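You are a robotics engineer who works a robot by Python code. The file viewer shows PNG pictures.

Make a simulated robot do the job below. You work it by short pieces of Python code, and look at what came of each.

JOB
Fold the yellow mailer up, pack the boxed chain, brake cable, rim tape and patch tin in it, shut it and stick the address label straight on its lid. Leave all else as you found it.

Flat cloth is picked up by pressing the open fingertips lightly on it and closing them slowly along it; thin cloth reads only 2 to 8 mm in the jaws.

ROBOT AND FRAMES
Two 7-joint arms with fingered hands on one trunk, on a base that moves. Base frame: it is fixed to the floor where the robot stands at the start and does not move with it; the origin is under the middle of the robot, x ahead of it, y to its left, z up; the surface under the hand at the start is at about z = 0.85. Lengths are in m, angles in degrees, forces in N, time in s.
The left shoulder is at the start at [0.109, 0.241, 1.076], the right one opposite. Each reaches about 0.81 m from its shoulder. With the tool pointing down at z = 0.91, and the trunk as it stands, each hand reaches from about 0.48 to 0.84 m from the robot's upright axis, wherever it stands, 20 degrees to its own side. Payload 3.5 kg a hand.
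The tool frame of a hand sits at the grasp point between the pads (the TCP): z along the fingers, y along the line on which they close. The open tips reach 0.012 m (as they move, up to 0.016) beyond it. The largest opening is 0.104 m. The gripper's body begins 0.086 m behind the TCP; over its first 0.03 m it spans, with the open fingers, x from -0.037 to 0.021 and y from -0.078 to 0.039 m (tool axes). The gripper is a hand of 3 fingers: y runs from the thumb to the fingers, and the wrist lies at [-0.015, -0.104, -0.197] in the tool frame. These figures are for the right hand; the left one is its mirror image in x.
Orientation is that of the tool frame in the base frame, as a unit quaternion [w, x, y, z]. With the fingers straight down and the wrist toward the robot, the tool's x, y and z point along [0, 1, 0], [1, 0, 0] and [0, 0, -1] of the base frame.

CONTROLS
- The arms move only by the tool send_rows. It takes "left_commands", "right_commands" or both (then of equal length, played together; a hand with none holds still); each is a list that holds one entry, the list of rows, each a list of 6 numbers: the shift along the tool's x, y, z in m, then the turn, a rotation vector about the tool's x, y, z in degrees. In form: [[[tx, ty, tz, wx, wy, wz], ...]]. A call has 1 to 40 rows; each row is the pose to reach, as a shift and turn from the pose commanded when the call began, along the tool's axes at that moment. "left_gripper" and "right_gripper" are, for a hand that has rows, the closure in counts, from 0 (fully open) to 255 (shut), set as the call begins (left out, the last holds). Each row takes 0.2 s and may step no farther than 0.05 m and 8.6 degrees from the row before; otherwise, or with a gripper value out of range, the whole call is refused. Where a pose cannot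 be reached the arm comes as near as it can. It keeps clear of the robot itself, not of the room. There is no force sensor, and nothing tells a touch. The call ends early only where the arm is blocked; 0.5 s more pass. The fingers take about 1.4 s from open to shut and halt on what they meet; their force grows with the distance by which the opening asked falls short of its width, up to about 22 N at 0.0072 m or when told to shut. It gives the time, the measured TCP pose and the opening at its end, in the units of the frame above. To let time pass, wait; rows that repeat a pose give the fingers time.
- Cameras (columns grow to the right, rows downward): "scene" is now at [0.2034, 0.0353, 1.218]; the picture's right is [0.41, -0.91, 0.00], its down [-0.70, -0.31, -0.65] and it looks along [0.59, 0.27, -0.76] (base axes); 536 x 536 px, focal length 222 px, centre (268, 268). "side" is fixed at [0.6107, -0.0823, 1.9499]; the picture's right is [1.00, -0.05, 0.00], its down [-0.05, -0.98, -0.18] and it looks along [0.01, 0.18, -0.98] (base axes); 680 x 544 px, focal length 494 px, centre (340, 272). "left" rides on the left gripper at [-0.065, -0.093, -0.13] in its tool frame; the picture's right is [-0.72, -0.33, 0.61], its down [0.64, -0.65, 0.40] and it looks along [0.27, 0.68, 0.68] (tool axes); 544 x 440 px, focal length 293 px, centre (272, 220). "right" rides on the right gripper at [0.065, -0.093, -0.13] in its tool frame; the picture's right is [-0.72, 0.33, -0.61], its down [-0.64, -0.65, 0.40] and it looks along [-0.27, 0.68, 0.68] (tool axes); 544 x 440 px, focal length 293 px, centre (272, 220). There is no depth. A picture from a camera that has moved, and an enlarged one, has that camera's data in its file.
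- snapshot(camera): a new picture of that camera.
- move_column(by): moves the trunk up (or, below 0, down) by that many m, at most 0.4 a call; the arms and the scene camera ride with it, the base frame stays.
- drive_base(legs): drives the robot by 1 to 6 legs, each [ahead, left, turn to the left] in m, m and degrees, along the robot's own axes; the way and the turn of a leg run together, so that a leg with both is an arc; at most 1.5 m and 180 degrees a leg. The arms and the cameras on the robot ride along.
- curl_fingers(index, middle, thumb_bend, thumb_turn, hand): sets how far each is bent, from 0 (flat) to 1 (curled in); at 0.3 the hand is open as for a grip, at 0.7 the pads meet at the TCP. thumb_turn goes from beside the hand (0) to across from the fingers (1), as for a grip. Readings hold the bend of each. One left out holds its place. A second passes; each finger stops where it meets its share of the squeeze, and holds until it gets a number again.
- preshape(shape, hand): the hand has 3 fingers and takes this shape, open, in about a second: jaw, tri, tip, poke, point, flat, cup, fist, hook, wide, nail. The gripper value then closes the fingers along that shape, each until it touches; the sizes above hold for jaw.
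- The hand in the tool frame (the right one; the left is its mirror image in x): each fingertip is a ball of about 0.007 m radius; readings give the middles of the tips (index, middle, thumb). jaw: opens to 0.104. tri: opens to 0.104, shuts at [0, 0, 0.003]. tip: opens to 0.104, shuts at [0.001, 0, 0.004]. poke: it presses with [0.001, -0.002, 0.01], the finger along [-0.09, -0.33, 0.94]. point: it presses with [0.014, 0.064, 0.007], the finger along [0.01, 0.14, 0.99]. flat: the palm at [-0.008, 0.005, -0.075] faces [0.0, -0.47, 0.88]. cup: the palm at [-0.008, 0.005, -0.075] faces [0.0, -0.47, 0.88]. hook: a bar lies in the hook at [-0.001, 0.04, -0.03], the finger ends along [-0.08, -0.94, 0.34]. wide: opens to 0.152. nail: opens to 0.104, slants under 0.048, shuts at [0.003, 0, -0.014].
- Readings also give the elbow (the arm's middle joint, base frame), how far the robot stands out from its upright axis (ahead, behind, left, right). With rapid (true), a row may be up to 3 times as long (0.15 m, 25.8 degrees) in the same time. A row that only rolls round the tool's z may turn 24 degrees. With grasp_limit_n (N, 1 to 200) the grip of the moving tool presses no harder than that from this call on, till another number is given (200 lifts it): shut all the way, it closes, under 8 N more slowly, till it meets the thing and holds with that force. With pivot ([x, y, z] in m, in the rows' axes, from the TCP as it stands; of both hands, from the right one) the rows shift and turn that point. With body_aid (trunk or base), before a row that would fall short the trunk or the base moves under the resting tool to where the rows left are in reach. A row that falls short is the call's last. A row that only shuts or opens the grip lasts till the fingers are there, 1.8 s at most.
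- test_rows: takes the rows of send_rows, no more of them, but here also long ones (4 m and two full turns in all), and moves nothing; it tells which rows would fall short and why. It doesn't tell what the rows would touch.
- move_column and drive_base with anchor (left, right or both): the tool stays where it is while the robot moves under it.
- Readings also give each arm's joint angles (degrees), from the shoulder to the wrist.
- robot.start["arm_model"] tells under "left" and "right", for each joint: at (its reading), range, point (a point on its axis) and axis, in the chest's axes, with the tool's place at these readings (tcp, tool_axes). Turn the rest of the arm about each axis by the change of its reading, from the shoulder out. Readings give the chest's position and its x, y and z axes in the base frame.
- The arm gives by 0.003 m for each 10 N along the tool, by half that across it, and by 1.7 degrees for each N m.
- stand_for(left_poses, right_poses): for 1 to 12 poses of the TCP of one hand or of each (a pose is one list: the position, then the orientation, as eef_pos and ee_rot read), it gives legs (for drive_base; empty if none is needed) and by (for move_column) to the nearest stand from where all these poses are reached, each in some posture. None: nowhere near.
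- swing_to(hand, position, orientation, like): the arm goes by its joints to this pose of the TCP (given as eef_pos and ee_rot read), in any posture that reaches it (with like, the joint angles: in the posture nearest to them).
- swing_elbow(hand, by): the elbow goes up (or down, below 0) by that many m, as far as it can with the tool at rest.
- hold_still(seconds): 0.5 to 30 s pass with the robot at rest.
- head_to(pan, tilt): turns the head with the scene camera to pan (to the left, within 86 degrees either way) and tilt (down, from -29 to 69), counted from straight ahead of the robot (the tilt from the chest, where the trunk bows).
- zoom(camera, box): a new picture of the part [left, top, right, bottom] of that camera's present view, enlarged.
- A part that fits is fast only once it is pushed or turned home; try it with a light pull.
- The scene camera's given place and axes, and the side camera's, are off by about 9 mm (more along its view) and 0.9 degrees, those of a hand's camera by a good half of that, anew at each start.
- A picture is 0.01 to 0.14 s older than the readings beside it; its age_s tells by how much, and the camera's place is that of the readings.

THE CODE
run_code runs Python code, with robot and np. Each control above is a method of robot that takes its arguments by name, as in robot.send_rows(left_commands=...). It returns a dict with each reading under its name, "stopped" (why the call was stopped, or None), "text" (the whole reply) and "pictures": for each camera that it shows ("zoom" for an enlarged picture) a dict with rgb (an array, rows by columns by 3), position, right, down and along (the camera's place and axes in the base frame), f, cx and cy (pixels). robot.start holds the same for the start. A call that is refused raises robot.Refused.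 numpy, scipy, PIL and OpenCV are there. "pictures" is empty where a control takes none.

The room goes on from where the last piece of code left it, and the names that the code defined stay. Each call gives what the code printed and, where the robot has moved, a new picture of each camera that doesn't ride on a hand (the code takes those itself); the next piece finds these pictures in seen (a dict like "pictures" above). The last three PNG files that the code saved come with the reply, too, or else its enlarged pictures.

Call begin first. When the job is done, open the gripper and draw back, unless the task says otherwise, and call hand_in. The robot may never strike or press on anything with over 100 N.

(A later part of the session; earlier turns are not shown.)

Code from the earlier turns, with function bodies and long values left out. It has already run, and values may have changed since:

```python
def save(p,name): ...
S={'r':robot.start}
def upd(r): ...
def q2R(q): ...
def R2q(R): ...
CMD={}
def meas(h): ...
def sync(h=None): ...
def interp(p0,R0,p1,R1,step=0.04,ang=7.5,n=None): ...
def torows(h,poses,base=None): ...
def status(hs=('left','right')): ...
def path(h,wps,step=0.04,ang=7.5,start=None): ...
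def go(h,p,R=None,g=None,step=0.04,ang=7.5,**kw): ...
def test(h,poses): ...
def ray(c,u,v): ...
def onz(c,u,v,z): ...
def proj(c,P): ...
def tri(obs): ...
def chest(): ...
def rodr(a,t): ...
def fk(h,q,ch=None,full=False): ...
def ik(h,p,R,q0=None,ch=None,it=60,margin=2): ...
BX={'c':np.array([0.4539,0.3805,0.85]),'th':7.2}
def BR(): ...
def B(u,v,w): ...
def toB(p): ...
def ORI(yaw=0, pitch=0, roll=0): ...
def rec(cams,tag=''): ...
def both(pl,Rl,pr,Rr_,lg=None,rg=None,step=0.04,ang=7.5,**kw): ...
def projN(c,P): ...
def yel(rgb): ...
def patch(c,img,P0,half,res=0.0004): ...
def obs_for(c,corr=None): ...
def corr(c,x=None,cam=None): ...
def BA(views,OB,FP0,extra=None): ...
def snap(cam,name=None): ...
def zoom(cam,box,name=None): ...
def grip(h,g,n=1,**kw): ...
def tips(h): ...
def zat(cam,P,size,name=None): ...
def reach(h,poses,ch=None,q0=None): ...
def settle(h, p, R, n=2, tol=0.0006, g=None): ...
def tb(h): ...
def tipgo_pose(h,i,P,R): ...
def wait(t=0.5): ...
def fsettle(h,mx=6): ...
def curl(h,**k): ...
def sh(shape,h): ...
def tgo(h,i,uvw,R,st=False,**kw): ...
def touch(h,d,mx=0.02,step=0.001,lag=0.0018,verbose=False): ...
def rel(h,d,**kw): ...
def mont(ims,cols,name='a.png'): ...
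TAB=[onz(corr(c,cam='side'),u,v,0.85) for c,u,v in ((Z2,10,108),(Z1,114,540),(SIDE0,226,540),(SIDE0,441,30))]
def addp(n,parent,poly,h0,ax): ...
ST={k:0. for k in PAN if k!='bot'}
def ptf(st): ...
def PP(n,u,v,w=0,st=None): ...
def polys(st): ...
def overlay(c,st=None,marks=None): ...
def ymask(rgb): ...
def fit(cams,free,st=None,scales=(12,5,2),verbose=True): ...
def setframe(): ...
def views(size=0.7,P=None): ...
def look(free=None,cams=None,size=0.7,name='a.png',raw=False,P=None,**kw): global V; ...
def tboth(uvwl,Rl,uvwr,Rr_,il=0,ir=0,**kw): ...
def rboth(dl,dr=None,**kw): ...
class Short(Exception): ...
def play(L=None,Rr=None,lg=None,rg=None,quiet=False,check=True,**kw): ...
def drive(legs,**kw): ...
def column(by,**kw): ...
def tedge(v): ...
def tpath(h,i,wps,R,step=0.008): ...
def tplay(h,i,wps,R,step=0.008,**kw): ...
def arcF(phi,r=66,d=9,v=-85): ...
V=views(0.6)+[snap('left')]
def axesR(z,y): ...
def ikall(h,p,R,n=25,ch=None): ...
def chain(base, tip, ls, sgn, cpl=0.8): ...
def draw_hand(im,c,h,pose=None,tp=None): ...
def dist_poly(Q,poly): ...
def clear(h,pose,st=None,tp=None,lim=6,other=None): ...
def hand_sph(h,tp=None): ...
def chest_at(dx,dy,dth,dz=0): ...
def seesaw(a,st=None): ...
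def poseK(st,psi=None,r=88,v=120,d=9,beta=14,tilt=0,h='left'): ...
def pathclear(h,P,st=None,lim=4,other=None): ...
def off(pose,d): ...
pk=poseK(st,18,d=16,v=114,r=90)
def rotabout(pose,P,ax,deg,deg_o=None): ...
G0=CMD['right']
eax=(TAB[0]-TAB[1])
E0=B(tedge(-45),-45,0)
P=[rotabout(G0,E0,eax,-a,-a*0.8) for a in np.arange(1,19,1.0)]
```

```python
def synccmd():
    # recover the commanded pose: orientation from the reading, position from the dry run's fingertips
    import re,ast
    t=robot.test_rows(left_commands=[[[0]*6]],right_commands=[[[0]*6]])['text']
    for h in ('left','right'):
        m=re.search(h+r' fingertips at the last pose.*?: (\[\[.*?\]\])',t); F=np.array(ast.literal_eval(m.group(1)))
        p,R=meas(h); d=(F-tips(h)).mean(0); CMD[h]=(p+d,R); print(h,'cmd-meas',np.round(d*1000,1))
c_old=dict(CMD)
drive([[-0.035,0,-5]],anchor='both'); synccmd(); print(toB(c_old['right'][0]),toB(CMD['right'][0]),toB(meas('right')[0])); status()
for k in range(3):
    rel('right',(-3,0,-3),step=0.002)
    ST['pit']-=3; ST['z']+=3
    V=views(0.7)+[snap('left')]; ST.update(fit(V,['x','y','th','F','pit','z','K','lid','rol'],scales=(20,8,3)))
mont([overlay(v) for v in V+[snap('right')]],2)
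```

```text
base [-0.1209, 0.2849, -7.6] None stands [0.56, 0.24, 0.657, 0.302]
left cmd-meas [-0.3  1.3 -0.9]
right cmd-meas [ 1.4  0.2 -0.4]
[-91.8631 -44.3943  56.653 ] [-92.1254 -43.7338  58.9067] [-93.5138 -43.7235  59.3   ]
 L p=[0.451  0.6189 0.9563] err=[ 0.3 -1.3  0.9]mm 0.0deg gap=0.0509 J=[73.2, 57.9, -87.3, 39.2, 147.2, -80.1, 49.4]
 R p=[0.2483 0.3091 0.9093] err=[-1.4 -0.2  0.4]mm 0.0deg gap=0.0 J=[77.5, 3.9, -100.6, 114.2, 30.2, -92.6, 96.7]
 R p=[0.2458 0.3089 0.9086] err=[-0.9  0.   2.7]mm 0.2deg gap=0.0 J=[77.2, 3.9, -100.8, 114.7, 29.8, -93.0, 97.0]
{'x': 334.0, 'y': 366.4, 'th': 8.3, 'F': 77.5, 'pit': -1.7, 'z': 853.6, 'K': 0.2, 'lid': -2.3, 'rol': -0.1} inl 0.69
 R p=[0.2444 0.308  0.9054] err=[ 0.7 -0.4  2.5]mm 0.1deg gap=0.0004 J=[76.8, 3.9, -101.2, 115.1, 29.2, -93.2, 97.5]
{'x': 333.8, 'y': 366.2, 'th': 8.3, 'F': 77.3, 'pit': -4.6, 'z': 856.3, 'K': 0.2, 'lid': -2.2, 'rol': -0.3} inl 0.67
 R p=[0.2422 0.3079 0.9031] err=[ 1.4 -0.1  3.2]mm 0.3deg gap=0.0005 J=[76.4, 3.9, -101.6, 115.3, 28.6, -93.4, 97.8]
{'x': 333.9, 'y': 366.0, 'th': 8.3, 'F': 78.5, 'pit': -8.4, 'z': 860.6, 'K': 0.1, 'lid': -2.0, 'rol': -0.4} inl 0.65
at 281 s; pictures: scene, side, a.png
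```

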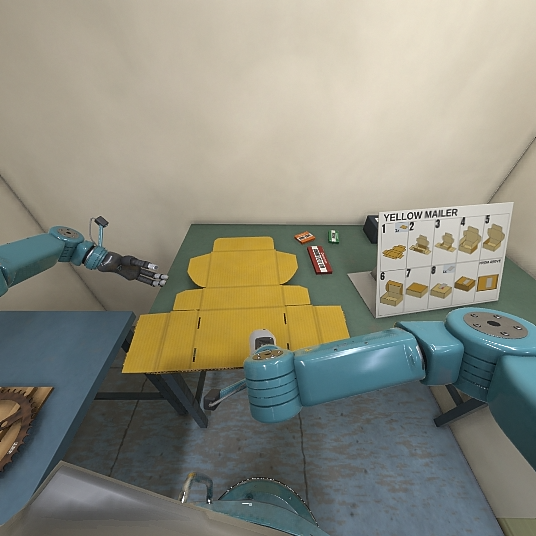

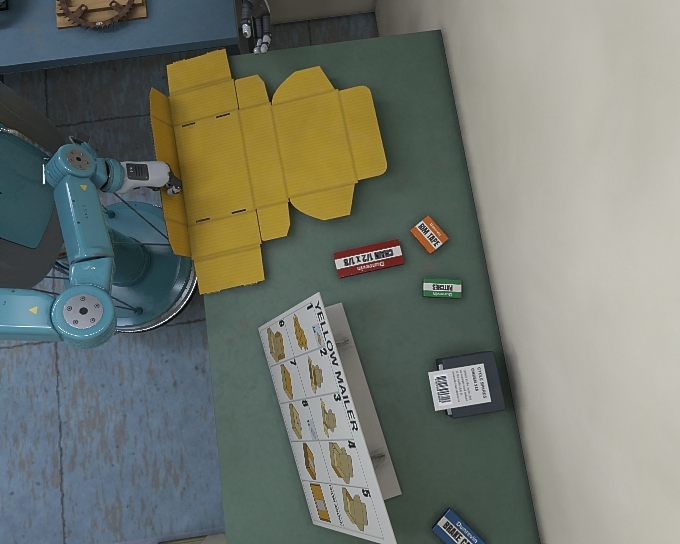

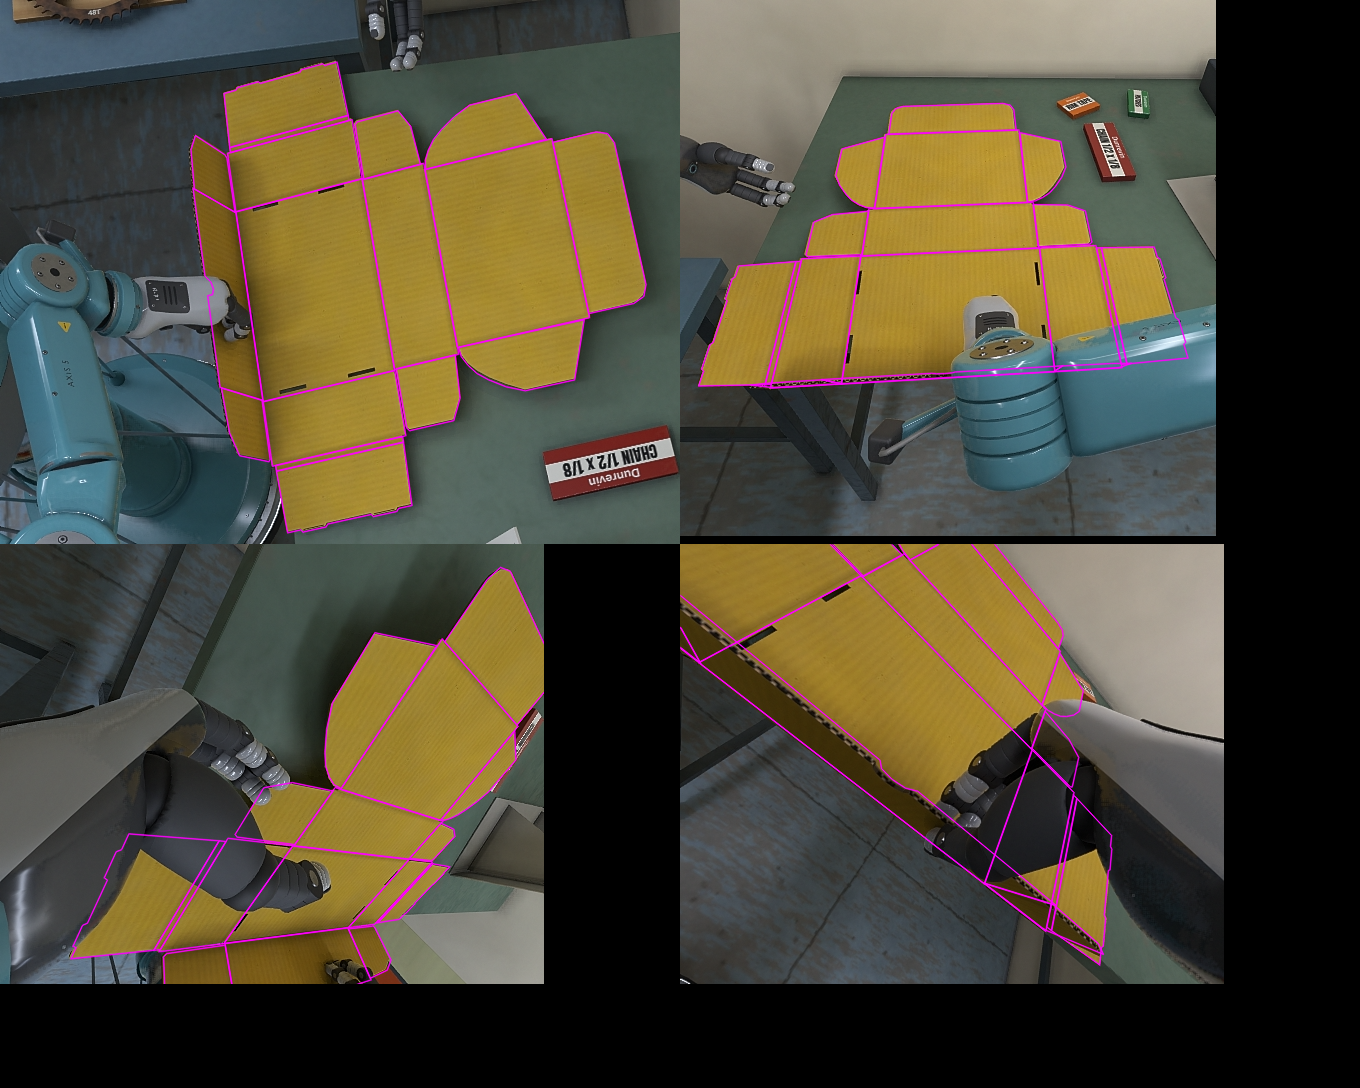

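```python
for k in range(2):
    rel('right',(-3.5,0,-3),step=0.002)
    ST['pit']-=3.5; ST['z']+=3.5
    V=views(0.7)+[snap('left')]; ST.update(fit(V,['x','y','th','F','pit','z','K','lid','rol'],scales=(20,8,3)))
pk=poseK(ST,20,d=16,v=112,r=89)
P=path('left',[off(pk,(0,115,0)),pk],step=0.012,ang=5)
print(pathclear('left',P,lim=6),test('left',P))
if not [v for v in pathclear('left',P,lim=2).values()]:
    play(L=P)
look(['x','y','th','F','pit','z','K','lid','rol'],cams=['left','right'],size=0.7)
```

```text
R p=[0.2376 0.3092 0.9003] err=[0.3 1.7 3.4]mm 0.3deg gap=0.001 J=[76.0, 3.8, -102.1, 115.7, 27.9, -93.8, 98.3]
{'x': 331.0, 'y': 365.4, 'th': 7.9, 'F': 80.4, 'pit': -12.6, 'z': 864.2, 'K': 0.2, 'lid': -2.7, 'rol': -0.6} inl 0.68
 R p=[0.2335 0.3076 0.8965] err=[-0.3  0.7  2.6]mm 0.3deg gap=0.001 J=[75.5, 3.9, -102.6, 116.1, 27.3, -94.1, 98.8]
{'x': 325.0, 'y': 364.9, 'th': 8.4, 'F': 84.2, 'pit': -16.7, 'z': 865.9, 'K': 0.3, 'lid': -2.6, 'rol': -0.9} inl 0.64
{'idx3-dL': 5.9, 'idx1-dL': 4.6} every row is in reach
left fingertips at the last pose, as now bent (base frame): [[0.476, 0.501, 0.899], [0.461, 0.502, 0.893], [0.448, 0.499, 0.959]]
 L p=[0.4602 0.5049 0.927 ] err=[-0.1  1.2 -0. ]mm 0.3deg gap=0.0509 J=[66.2, 55.9, -79.6, 60.4, 138.6, -60.1, 61.4]
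{'x': 324.8, 'y': 365.7, 'th': 8.3, 'F': 85.1, 'pit': -17.2, 'z': 864.8, 'K': 0.4, 'lid': -2.1, 'rol': -0.9} inl 0.68
at 286 s; pictures: scene, side, a.png
```

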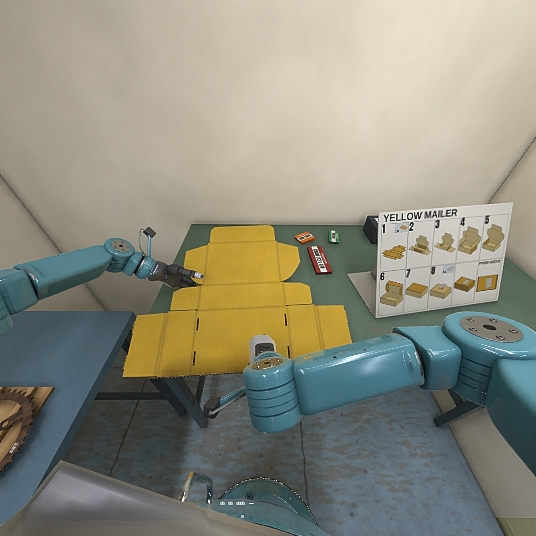

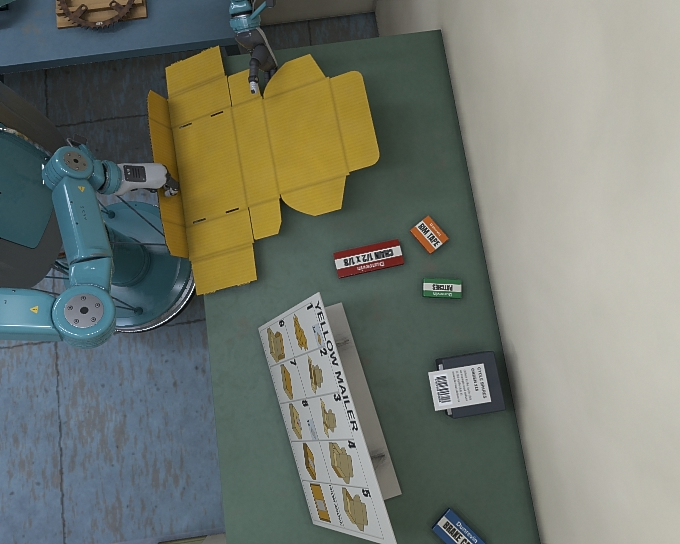

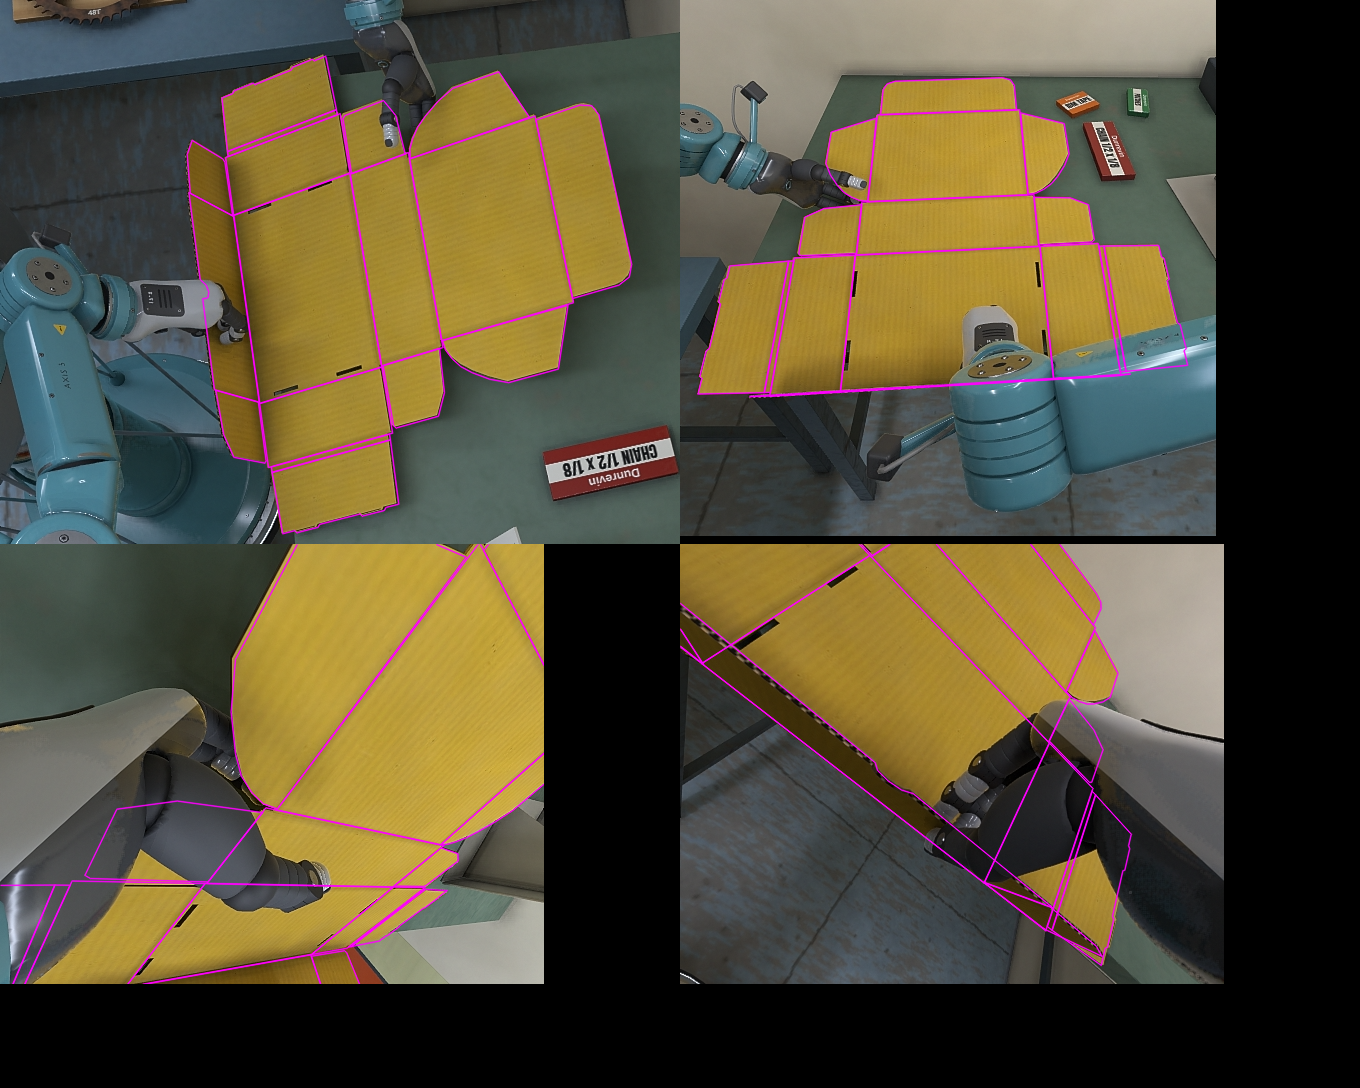

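```python
print(clear('left',meas('left'),lim=14))
rboth((3,0,-3),(7,0,5),step=0.002); rboth((10,0,0),(11,0,1.5),step=0.002)
ST['pit']=-14; ST['x']+=12
V=views(0.7)+[snap('left')]; ST.update(fit(V,['x','y','th','F','pit','z','K','lid','rol'],scales=(20,8,3)))
print(clear('left',meas('left'),lim=8))
grip('right',200,3); fsettle('right')
look(['x','y','th','F','pit','z','K','lid','rol'],cams=['left','right'],size=0.7)
print(clear('left',meas('left'),lim=8))
```

```text
{'idx3-K': 10.5, 'mid3-K': 8.5, 'idx3-lid': 7.1, 'mid3-lid': 9.9, 'mid1-eKL': 13.6, 'mid3-eKL': 9.4, 'palm-eKL': 8.9, 'idx1-dL': 5.9, 'idx3-dL': 7.4, 'mid3-dL': 10.2, 'palm-dL': 9.0}
 L p=[0.4624 0.5044 0.9259] err=[-0.8  0.2  1.9]mm 0.3deg gap=0.051 J=[66.1, 55.1, -79.5, 59.1, 138.6, -60.5, 60.9]
 R p=[0.2398 0.3091 0.8987] err=[-1.   1.1 -0.2]mm 0.1deg gap=0.0002 J=[75.8, 3.9, -101.9, 114.9, 28.2, -93.2, 97.7]
 L p=[0.4729 0.5048 0.9256] err=[-0.2 -0.8  1.6]mm 0.3deg gap=0.051 J=[66.8, 52.7, -79.0, 54.3, 138.6, -62.8, 59.9]
 R p=[0.2506 0.3097 0.9018] err=[-1.1  0.1  1.4]mm 0.2deg gap=0.0002 J=[76.2, 3.9, -100.9, 113.0, 28.9, -91.7, 96.1]
{'x': 325.4, 'y': 365.5, 'th': 8.2, 'F': 100.3, 'pit': -14.1, 'z': 862.8, 'K': 0.4, 'lid': -2.9, 'rol': -0.8} inl 0.69
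{'mid3-K': 4.1, 'idx3-lid': -0.4, 'mid3-lid': 2.4, 'idx1-dL': -5.7, 'idx3-dL': 0.6, 'mid3-dL': 2.3, 'palm-dL': 5.2}
{'x': 326.3, 'y': 365.0, 'th': 8.4, 'F': 89.7, 'pit': -11.6, 'z': 865.2, 'K': 0.9, 'lid': -1.5, 'rol': 0.2} inl 0.66
{'mid3-K': 2.5, 'idx3-lid': -0.6, 'mid3-lid': 1.6, 'mid3-eKL': 6.1, 'idx1-dL': -4.6, 'idx3-dL': -0.2, 'mid3-dL': 1.5, 'palm-dL': 6.7}
at 293 s; pictures: scene, side, a.png
```

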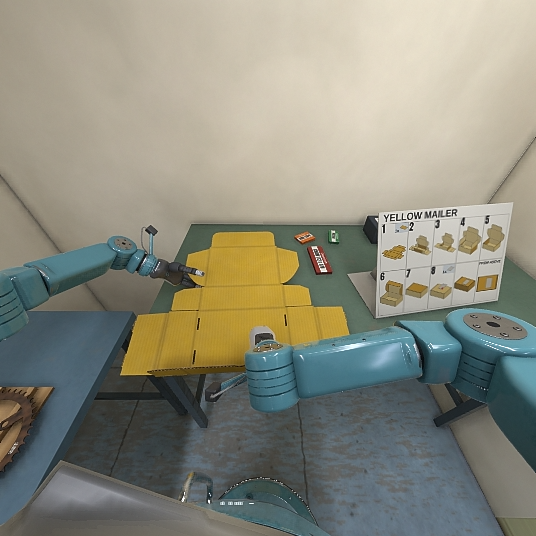

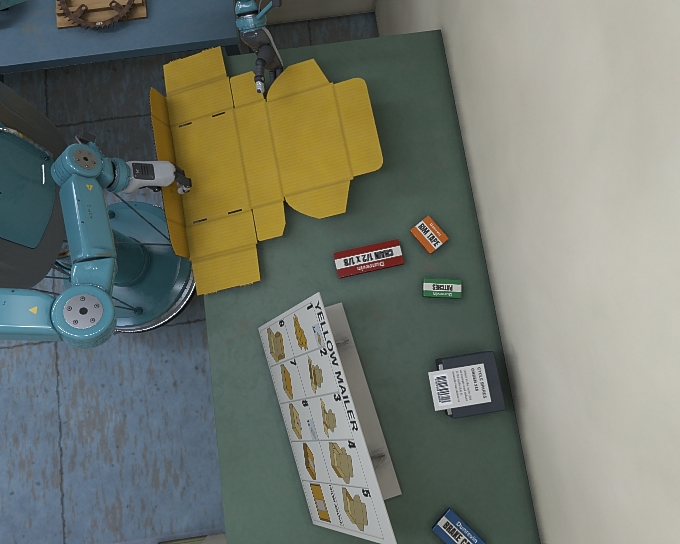

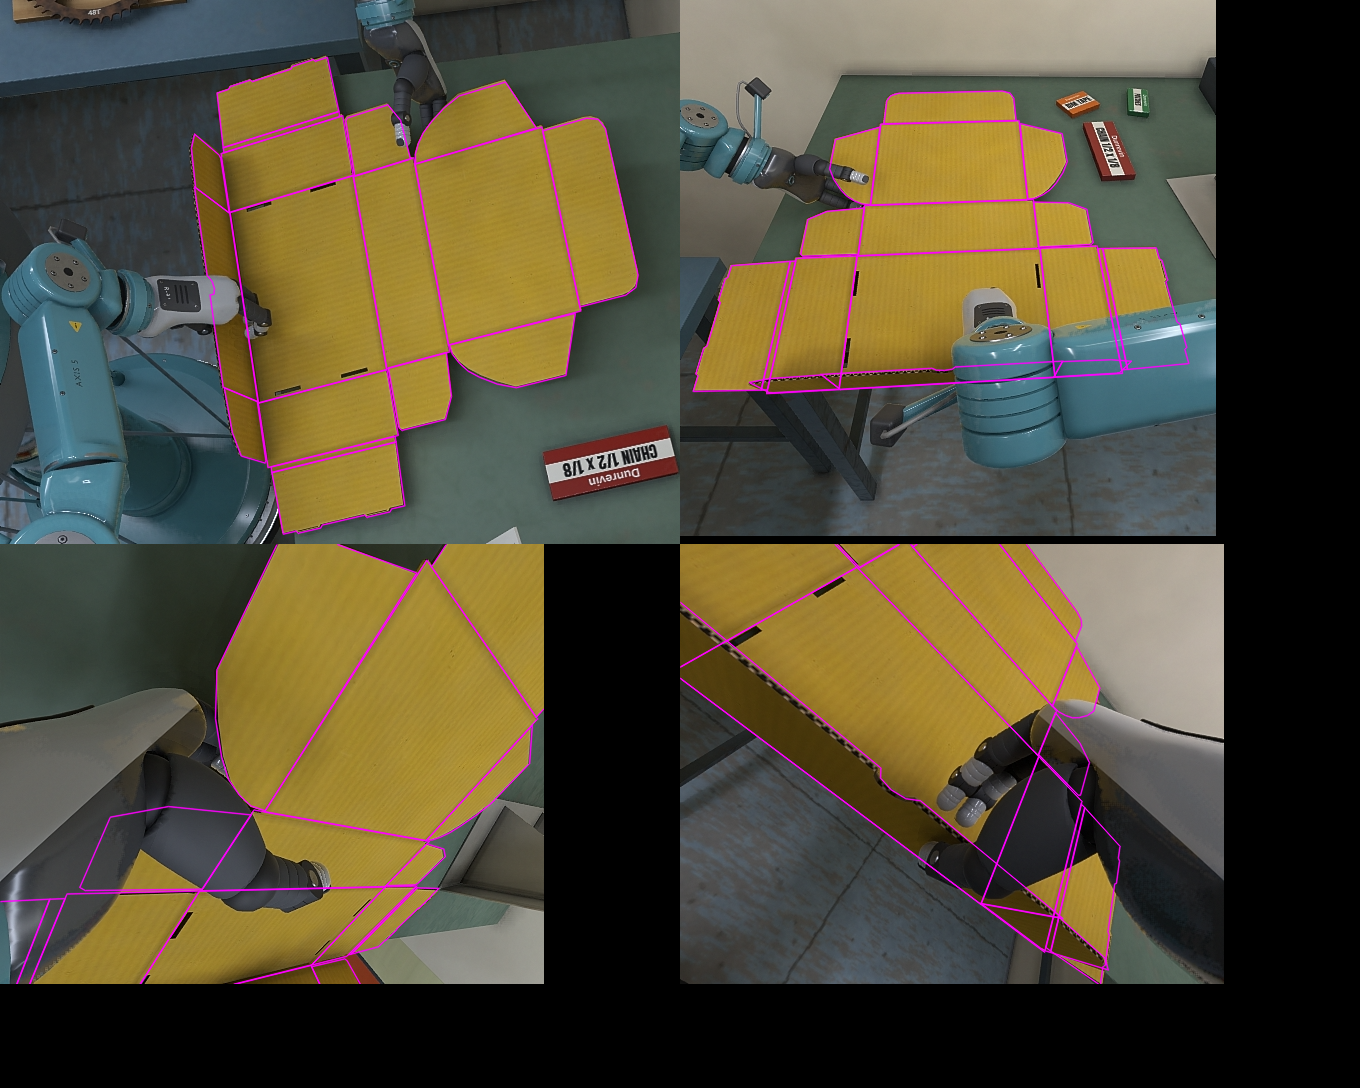

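```python
grip('right',150,2); rel('right',(-8,0,75)); grip('right',0,2); fsettle('right')
BX['c']=np.array([0.3273,0.3652,0.85]); BX['th']=8.4; print('edge',tedge(0))
for yw in (90,70,50):
    ps=(B(22,-10,12),ORI(yw)); print(yw,reach('right',[ps]),test('right',path('right',[(B(22,-10,130),ORI(yw)),ps]))[:150])
    s2=dict(ST,pit=0,z=852,rol=0,K=82,x=327.3,lid=0); print(clear('right',ps,s2,lim=12,other=poseK(s2,84,v=112,r=88)))
```

```text
R p=[0.2426 0.3087 0.9759] err=[-1.1  0.3  0.5]mm 0.2deg gap=0.0424 J=[82.4, 3.5, -92.1, 119.6, 38.5, -100.0, 95.0]
edge -46.31017864300286
90 (np.float64(0.0), array([ 79.,  -7., -98.,  50., 113., -53., -62.]), array([-177., -277.,  287.])) every row is in reach
right fingertips at the last pose, as now bent (base frame): [[0.336, 0.414, 0.859], [0.352, 0.418, 0.858], [0.359, 0.3, 0.861]]
{'idx3-bot': 0.1, 'mid3-bot': -1.1, 'th3-bot': 1.2, 'idx3-table': 2.1, 'mid3-table': 0.9, 'th3-table': 3.2}
70 (np.float64(0.1), array([  83.,   -2., -106.,   66.,  100.,  -36.,  -26.]), array([-175., -310.,  304.])) every row is in reach
right fingertips at the last pose, as now bent (base frame): [[0.356, 0.415, 0.859], [0.373, 0.414, 0.858], [0.338, 0.301, 0.861
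{'idx3-bot': 0.1, 'mid3-bot': -1.1, 'th3-bot': 1.2, 'idx3-table': 2.1, 'mid3-table': 0.9, 'th3-table': 3.2}
50 (np.float64(0.1), array([  84.,    0., -107.,   76.,   67.,  -35.,   22.]), array([-176., -320.,  307.])) every row is in reach
right fingertips at the last pose, as now bent (base frame): [[0.375, 0.41, 0.859], [0.391, 0.403, 0.858], [0.319, 0.308, 0.861]
{'idx3-bot': 0.1, 'mid3-bot': -1.1, 'th3-bot': 1.2, 'mid1-K': 8.5, 'mid2-K': 5.0, 'mid3-K': 5.0, 'idx3-table': 2.1, 'mid3-table': 0.9, 'th3-table': 3.2}
at 301 s; pictures: scene, side
```

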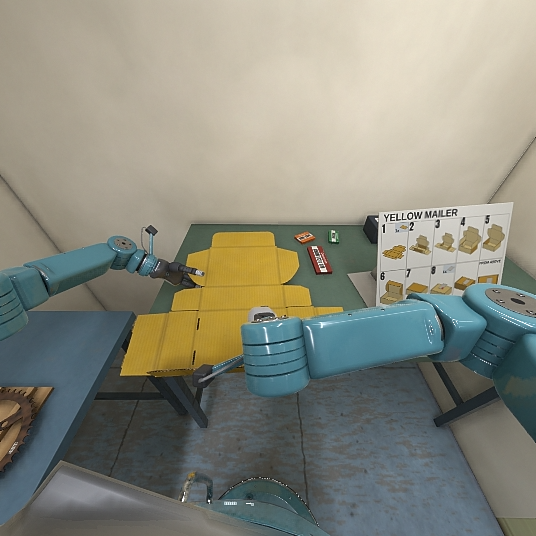

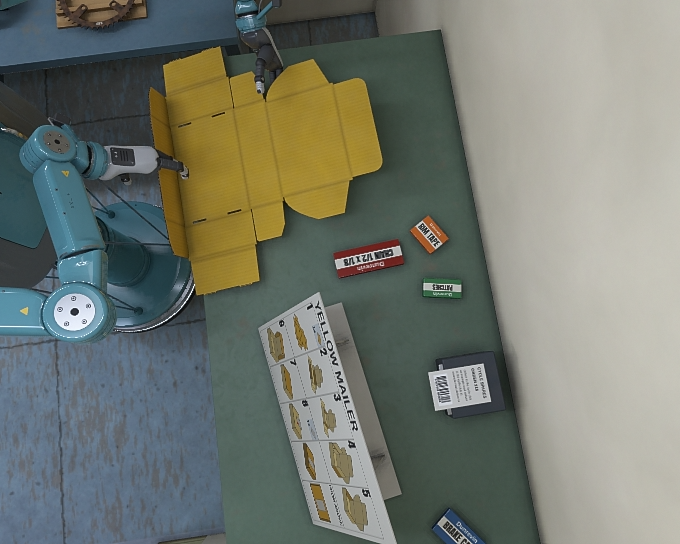

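```python
RH=ORI(80)
go('right',B(0,-10,135),ORI(40)); go('right',B(25,0,90),RH); go('right',B(25,0,34),RH,step=0.02)
def flatst(**k): 
    d=dict(ST,pit=0.,rol=0.,z=852.,x=BX['c'][0]*1000,y=BX['c'][1]*1000,th=BX['th']); d.update(k); return d
L=[];Rr=[]
for t in np.linspace(0,1,13)[1:]:
    s2=seesaw(11.6*(1-t),flatst()); s2['K']=1+33*t; s2['lid']=0
    L.append(poseK(s2,20+16*t,v=112,r=98-10*min(1,t*2),d=10)); Rr.append((B(25,0,34-28*t),RH))
L=path('left',L[:1],step=0.005)+L[1:]; Rr=[Rr[0]]*(len(L)-len(Rr))+Rr
play(L=L,Rr=Rr)
ST.update(flatst(K=33,lid=0))
look(['x','y','th','pit','z','K','lid','rol'],cams=['left','right'],size=0.7)
print(clear('left',meas('left'),lim=5))
```

```text
R p=[0.329  0.355  0.9843] err=[ 0.2 -0.3 -0.7]mm 0.3deg gap=0.0966 J=[87.3, 5.6, -89.2, 95.0, 59.0, -60.5, 38.7]
 R p=[0.3523 0.3694 0.9393] err=[ 0.3  0.5 -0.7]mm 0.2deg gap=0.0966 J=[80.3, -2.6, -84.5, 64.8, 93.6, -57.0, -35.6]
 R p=[0.3525 0.3685 0.8834] err=[ 0.5 -0.4 -0.6]mm 0.3deg gap=0.0966 J=[75.0, -4.1, -87.0, 59.2, 93.2, -52.7, -41.3]
 L p=[0.4459 0.5022 0.917 ] err=[-0.1  0.9  0.8]mm 0.4deg gap=0.0513 J=[57.6, 62.5, -74.6, 74.3, 137.6, -43.2, 49.6]
 R p=[0.3505 0.3711 0.862 ] err=[-1.5  2.2  6. ]mm 1.4deg gap=0.0967 J=[71.9, -4.9, -86.4, 56.1, 93.2, -51.0, -45.5]
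{'x': 323.7, 'y': 366.2, 'th': 9.2, 'pit': -0.9, 'z': 851.1, 'K': 29.2, 'lid': 0.1, 'rol': 0.1} inl 0.69
{'mid3-K': -1.7, 'idx3-lid': -4.2, 'mid3-lid': -1.1, 'mid3-eKL': 2.6, 'idx1-dL': -5.3, 'idx3-dL': -1.0, 'mid3-dL': -0.7}
at 310 s; pictures: scene, side, a.png
```

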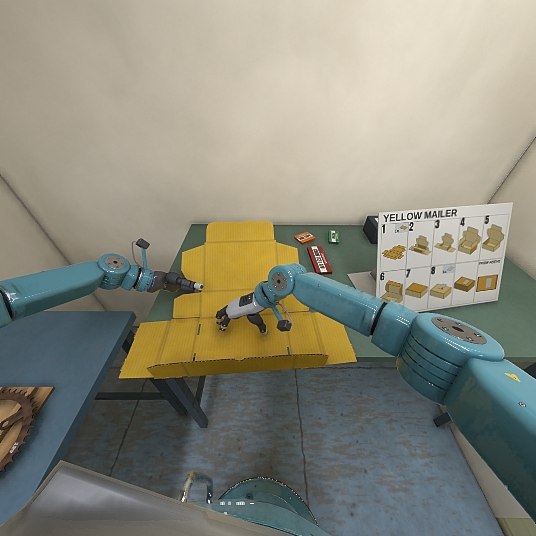

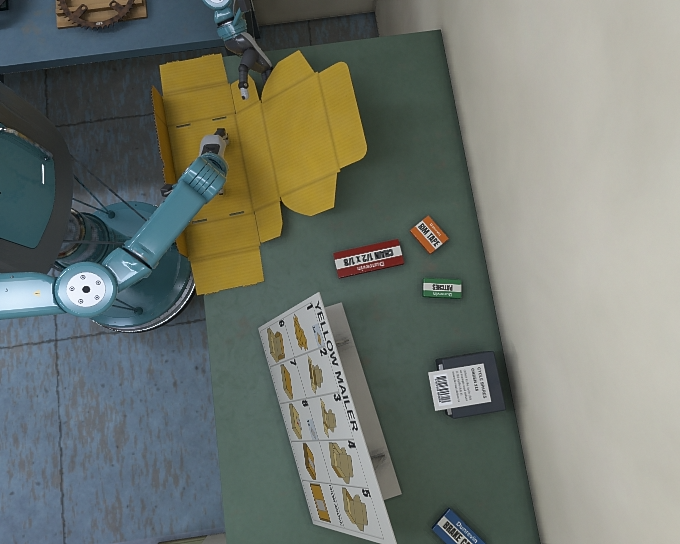

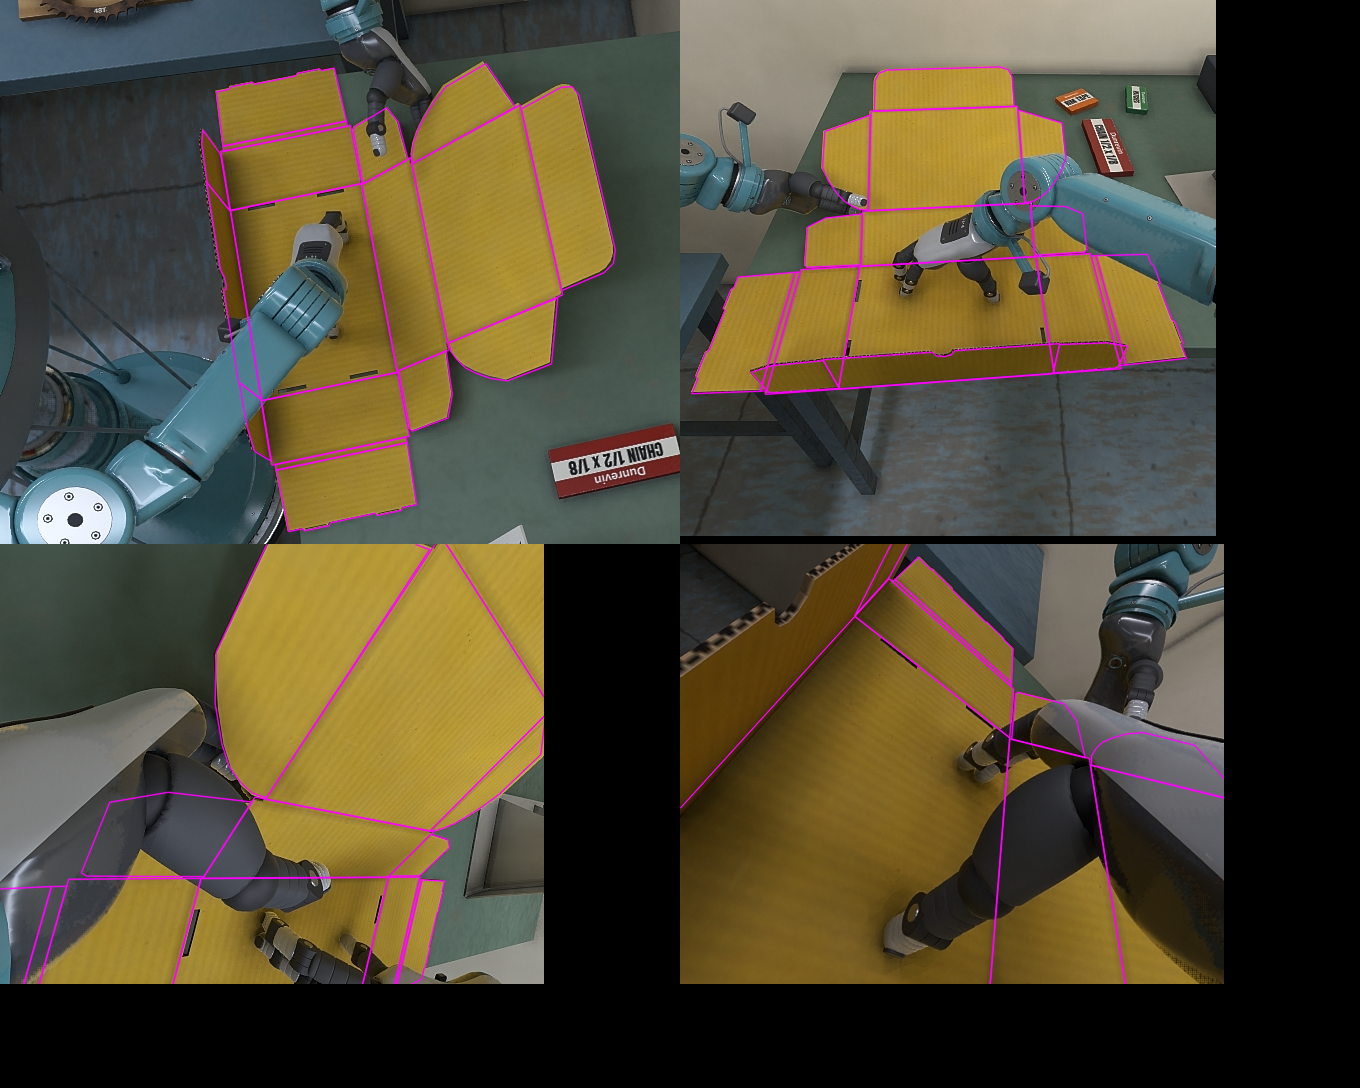

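```python
setframe(); ST.update(pit=0,z=852,rol=0)
def arcK(phis,r=84,v=110,tilt=-10,lag=3):
    return [poseK(flatst(K=a,lid=0),a-lag,v=v,r=r,d=9,tilt=tilt) for a in phis]
P=arcK(range(34,57,4)); print([clear('left',p_,flatst(K=a),lim=2) for p_,a in zip(P[::2],range(34,57,8))])
play(L=path('left',P,step=0.006,ang=4))
ST['K']=52; V=views(0.7)+[snap('left')]; ST.update(fit(V,['x','y','th','K','lid','dL','eKL'])); setframe(); status()
P=arcK(range(58,83,4)); print(pathclear('left',P[-1:],flatst(K=82),lim=4,other=meas('right')),clear('right',meas('right'),flatst(K=84),lim=10))
play(L=path('left',P,step=0.006,ang=4))
ST['K']=79
look(['x','y','th','K','lid','dL','eKL'],cams=['left','right'],size=0.7,P=B(40,0,90)); setframe()
```

```text
[{'idx3-K': 1.1, 'mid3-K': -0.3, 'idx3-lid': -0.3, 'idx3-dL': 1.1}, {'idx3-K': 1.1, 'mid3-K': -0.3, 'idx3-lid': -0.3, 'idx3-dL': 1.1}, {'idx3-K': 1.1, 'mid3-K': -0.3, 'idx3-lid': -0.3, 'idx3-dL': 1.1}]
 L p=[0.4166 0.5042 0.9323] err=[0.3 0.6 1.2]mm 0.3deg gap=0.0506 J=[42.5, 65.2, -59.0, 78.9, 146.8, -43.4, 27.3]
{'x': 322.7, 'y': 366.1, 'th': 9.3, 'K': 52.8, 'lid': -0.5, 'dL': 2.5, 'eKL': -0.3} inl 0.69
 L p=[0.4166 0.5042 0.9323] err=[0.3 0.6 1.2]mm 0.3deg gap=0.0506 J=[42.5, 65.2, -59.0, 78.9, 146.8, -43.4, 27.3]
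 R p=[0.3503 0.3716 0.8625] err=[-1.7  2.7  6.5]mm 1.3deg gap=0.0949 J=[72.3, -5.0, -86.5, 56.4, 93.0, -51.2, -44.9]
{'idx3-K': 1.1, 'mid3-K': 1.0, 'idx3-lid': -0.3, 'idx3-dL': 1.1} {'idx3-bot': 1.8, 'mid3-bot': 0.7, 'th3-bot': -0.0, 'idx3-table': 3.8, 'mid3-table': 2.7, 'th3-table': 2.0}
 L p=[0.3766 0.4967 0.9387] err=[0.8 0.4 2.2]mm 0.3deg gap=0.0507 J=[7.3, 63.8, -23.8, 94.7, 146.2, -31.0, -2.3]
{'x': 322.9, 'y': 366.1, 'th': 9.4, 'K': 80.1, 'lid': 1.0, 'dL': 1.4, 'eKL': 0.7} inl 0.56
at 317 s; pictures: scene, side, a.png
```

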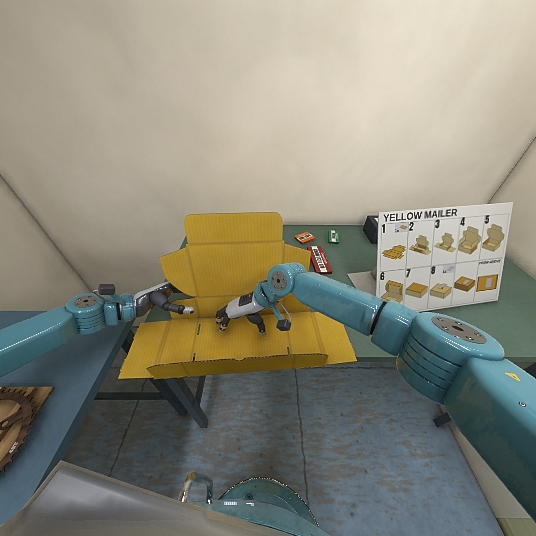

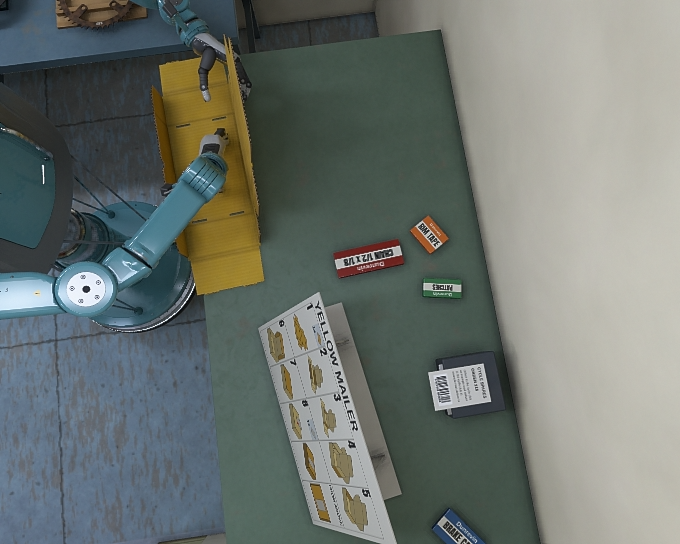

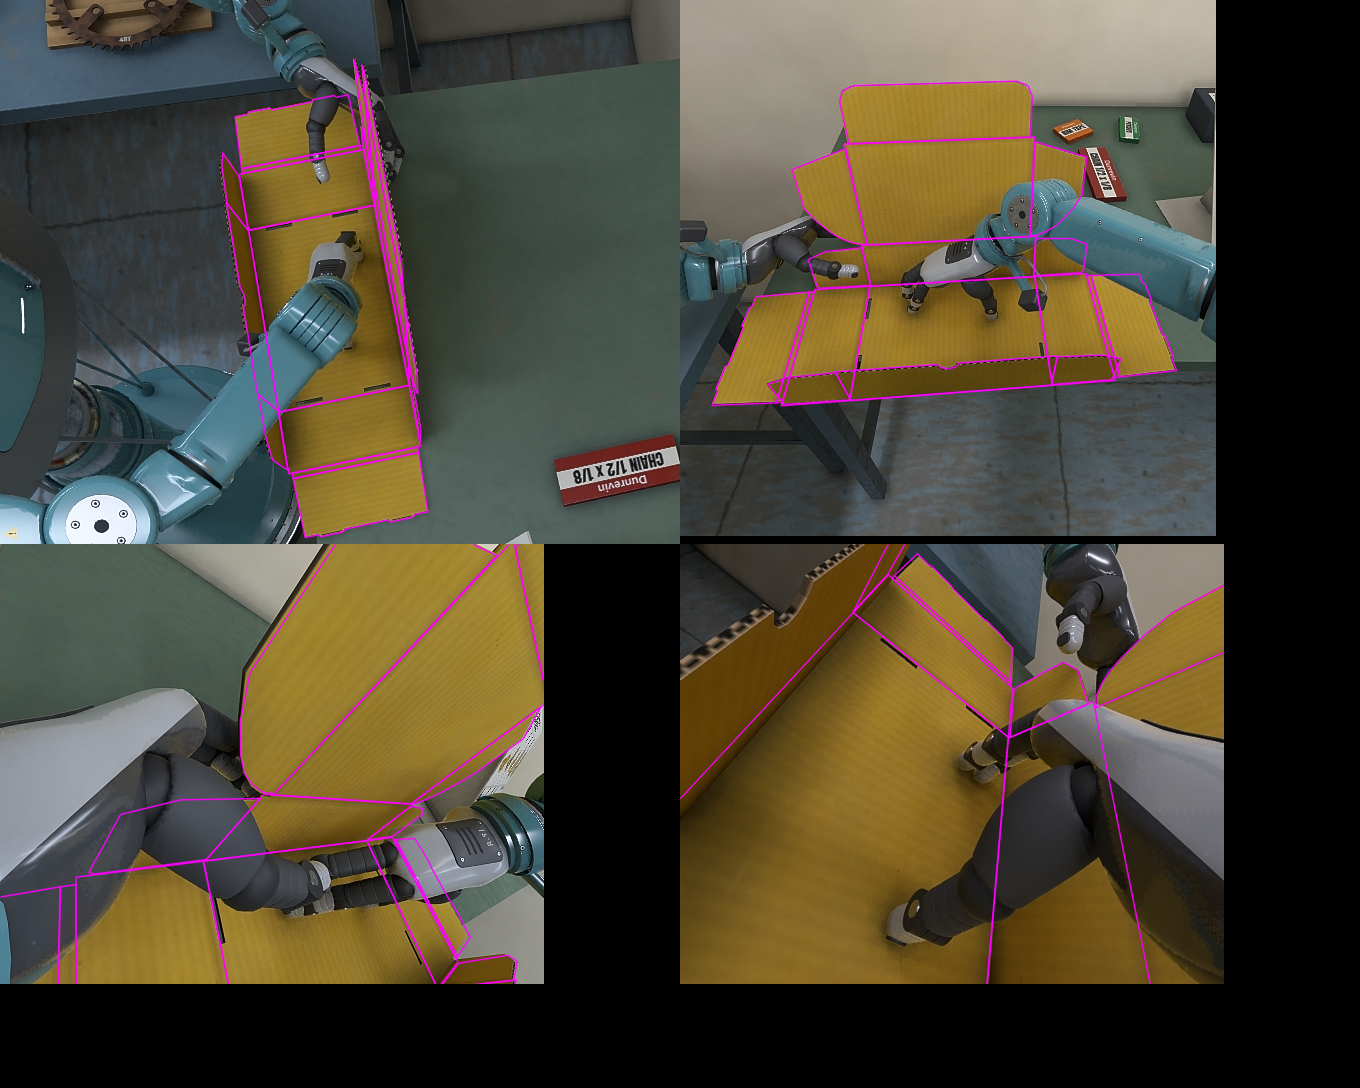

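```python
print(S['r']['left_elbow'])
P=arcK(range(78,41,-4)); play(L=path('left',P,step=0.008,ang=4))
ST['K']=50
look(['x','y','th','K','lid'],cams=['left','right'],size=0.7,P=B(40,0,90),scales=(20,8,3)); setframe(); print('edge',tedge(0),S['r']['left_elbow'])
s2=flatst(K=127,lid=0)
for u in (-62,-68,-74):
  for pt in (0,5):
    ps=(B(u,-30,13),ORI(0,pt)); print(u,pt,clear('right',ps,s2,lim=12,other=arcK([127],lag=15)[0]))
print(clear('left',arcK([127],lag=15)[0],s2,lim=8), clear('left',arcK([127],lag=25,tilt=-5)[0],s2,lim=8))
```

```text
[0.0384, 0.773, 1.083]
 L p=[0.4309 0.5048 0.9234] err=[-0.1 -1.4  0. ]mm 0.2deg gap=0.0511 J=[40.2, 56.7, -46.4, 68.2, 131.9, -57.8, 44.3]
{'x': 322.9, 'y': 365.9, 'th': 9.4, 'K': 46.7, 'lid': -0.1} inl 0.62
edge -42.049133727025065 [0.1193, 0.7338, 1.0886]
-62 0 {'idx3-bot': 1.1, 'mid3-bot': -0.1, 'th1-F': 6.3, 'idx3-table': 3.1, 'mid3-table': 1.9}
-62 5 {'idx3-bot': 6.1, 'mid3-bot': 5.1, 'th1-F': 10.6, 'palm-F': 10.7, 'idx3-table': 8.1, 'mid3-table': 7.1}
-68 0 {'idx3-bot': 1.1, 'mid3-bot': -0.1, 'th1-F': 11.7, 'idx3-table': 3.1, 'mid3-table': 1.9}
-68 5 {'idx3-bot': 6.1, 'mid3-bot': 5.1, 'palm-F': 8.5, 'idx3-table': 8.1, 'mid3-table': 7.1}
-74 0 {'idx3-bot': 1.1, 'mid3-bot': -0.1, 'palm-F': 9.4, 'idx3-table': 3.1, 'mid3-table': 1.9}
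-74 5 {'idx3-bot': 6.1, 'mid3-bot': 5.1, 'palm-F': 5.5, 'idx3-table': 8.1, 'mid3-table': 7.1}
{'idx3-K': 1.1, 'mid3-K': -5.0, 'idx3-lid': -0.3, 'mid3-lid': 2.4, 'mid3-eKL': 1.3, 'palm-eKL': 6.9, 'idx3-dL': 1.1, 'mid3-dL': 3.4} {'idx3-K': 1.1, 'mid2-K': 5.5, 'mid3-K': -7.6, 'idx3-lid': -0.3, 'mid3-lid': 0.8, 'mid1-eKL': 6.5, 'mid2-eKL': 5.5, 'mid3-eKL': -0.5, 'palm-eKL': 7.8, 'idx3-dL': 1.1, 'mid3-dL': 1.9}
at 323 s; pictures: scene, side, a.png
```

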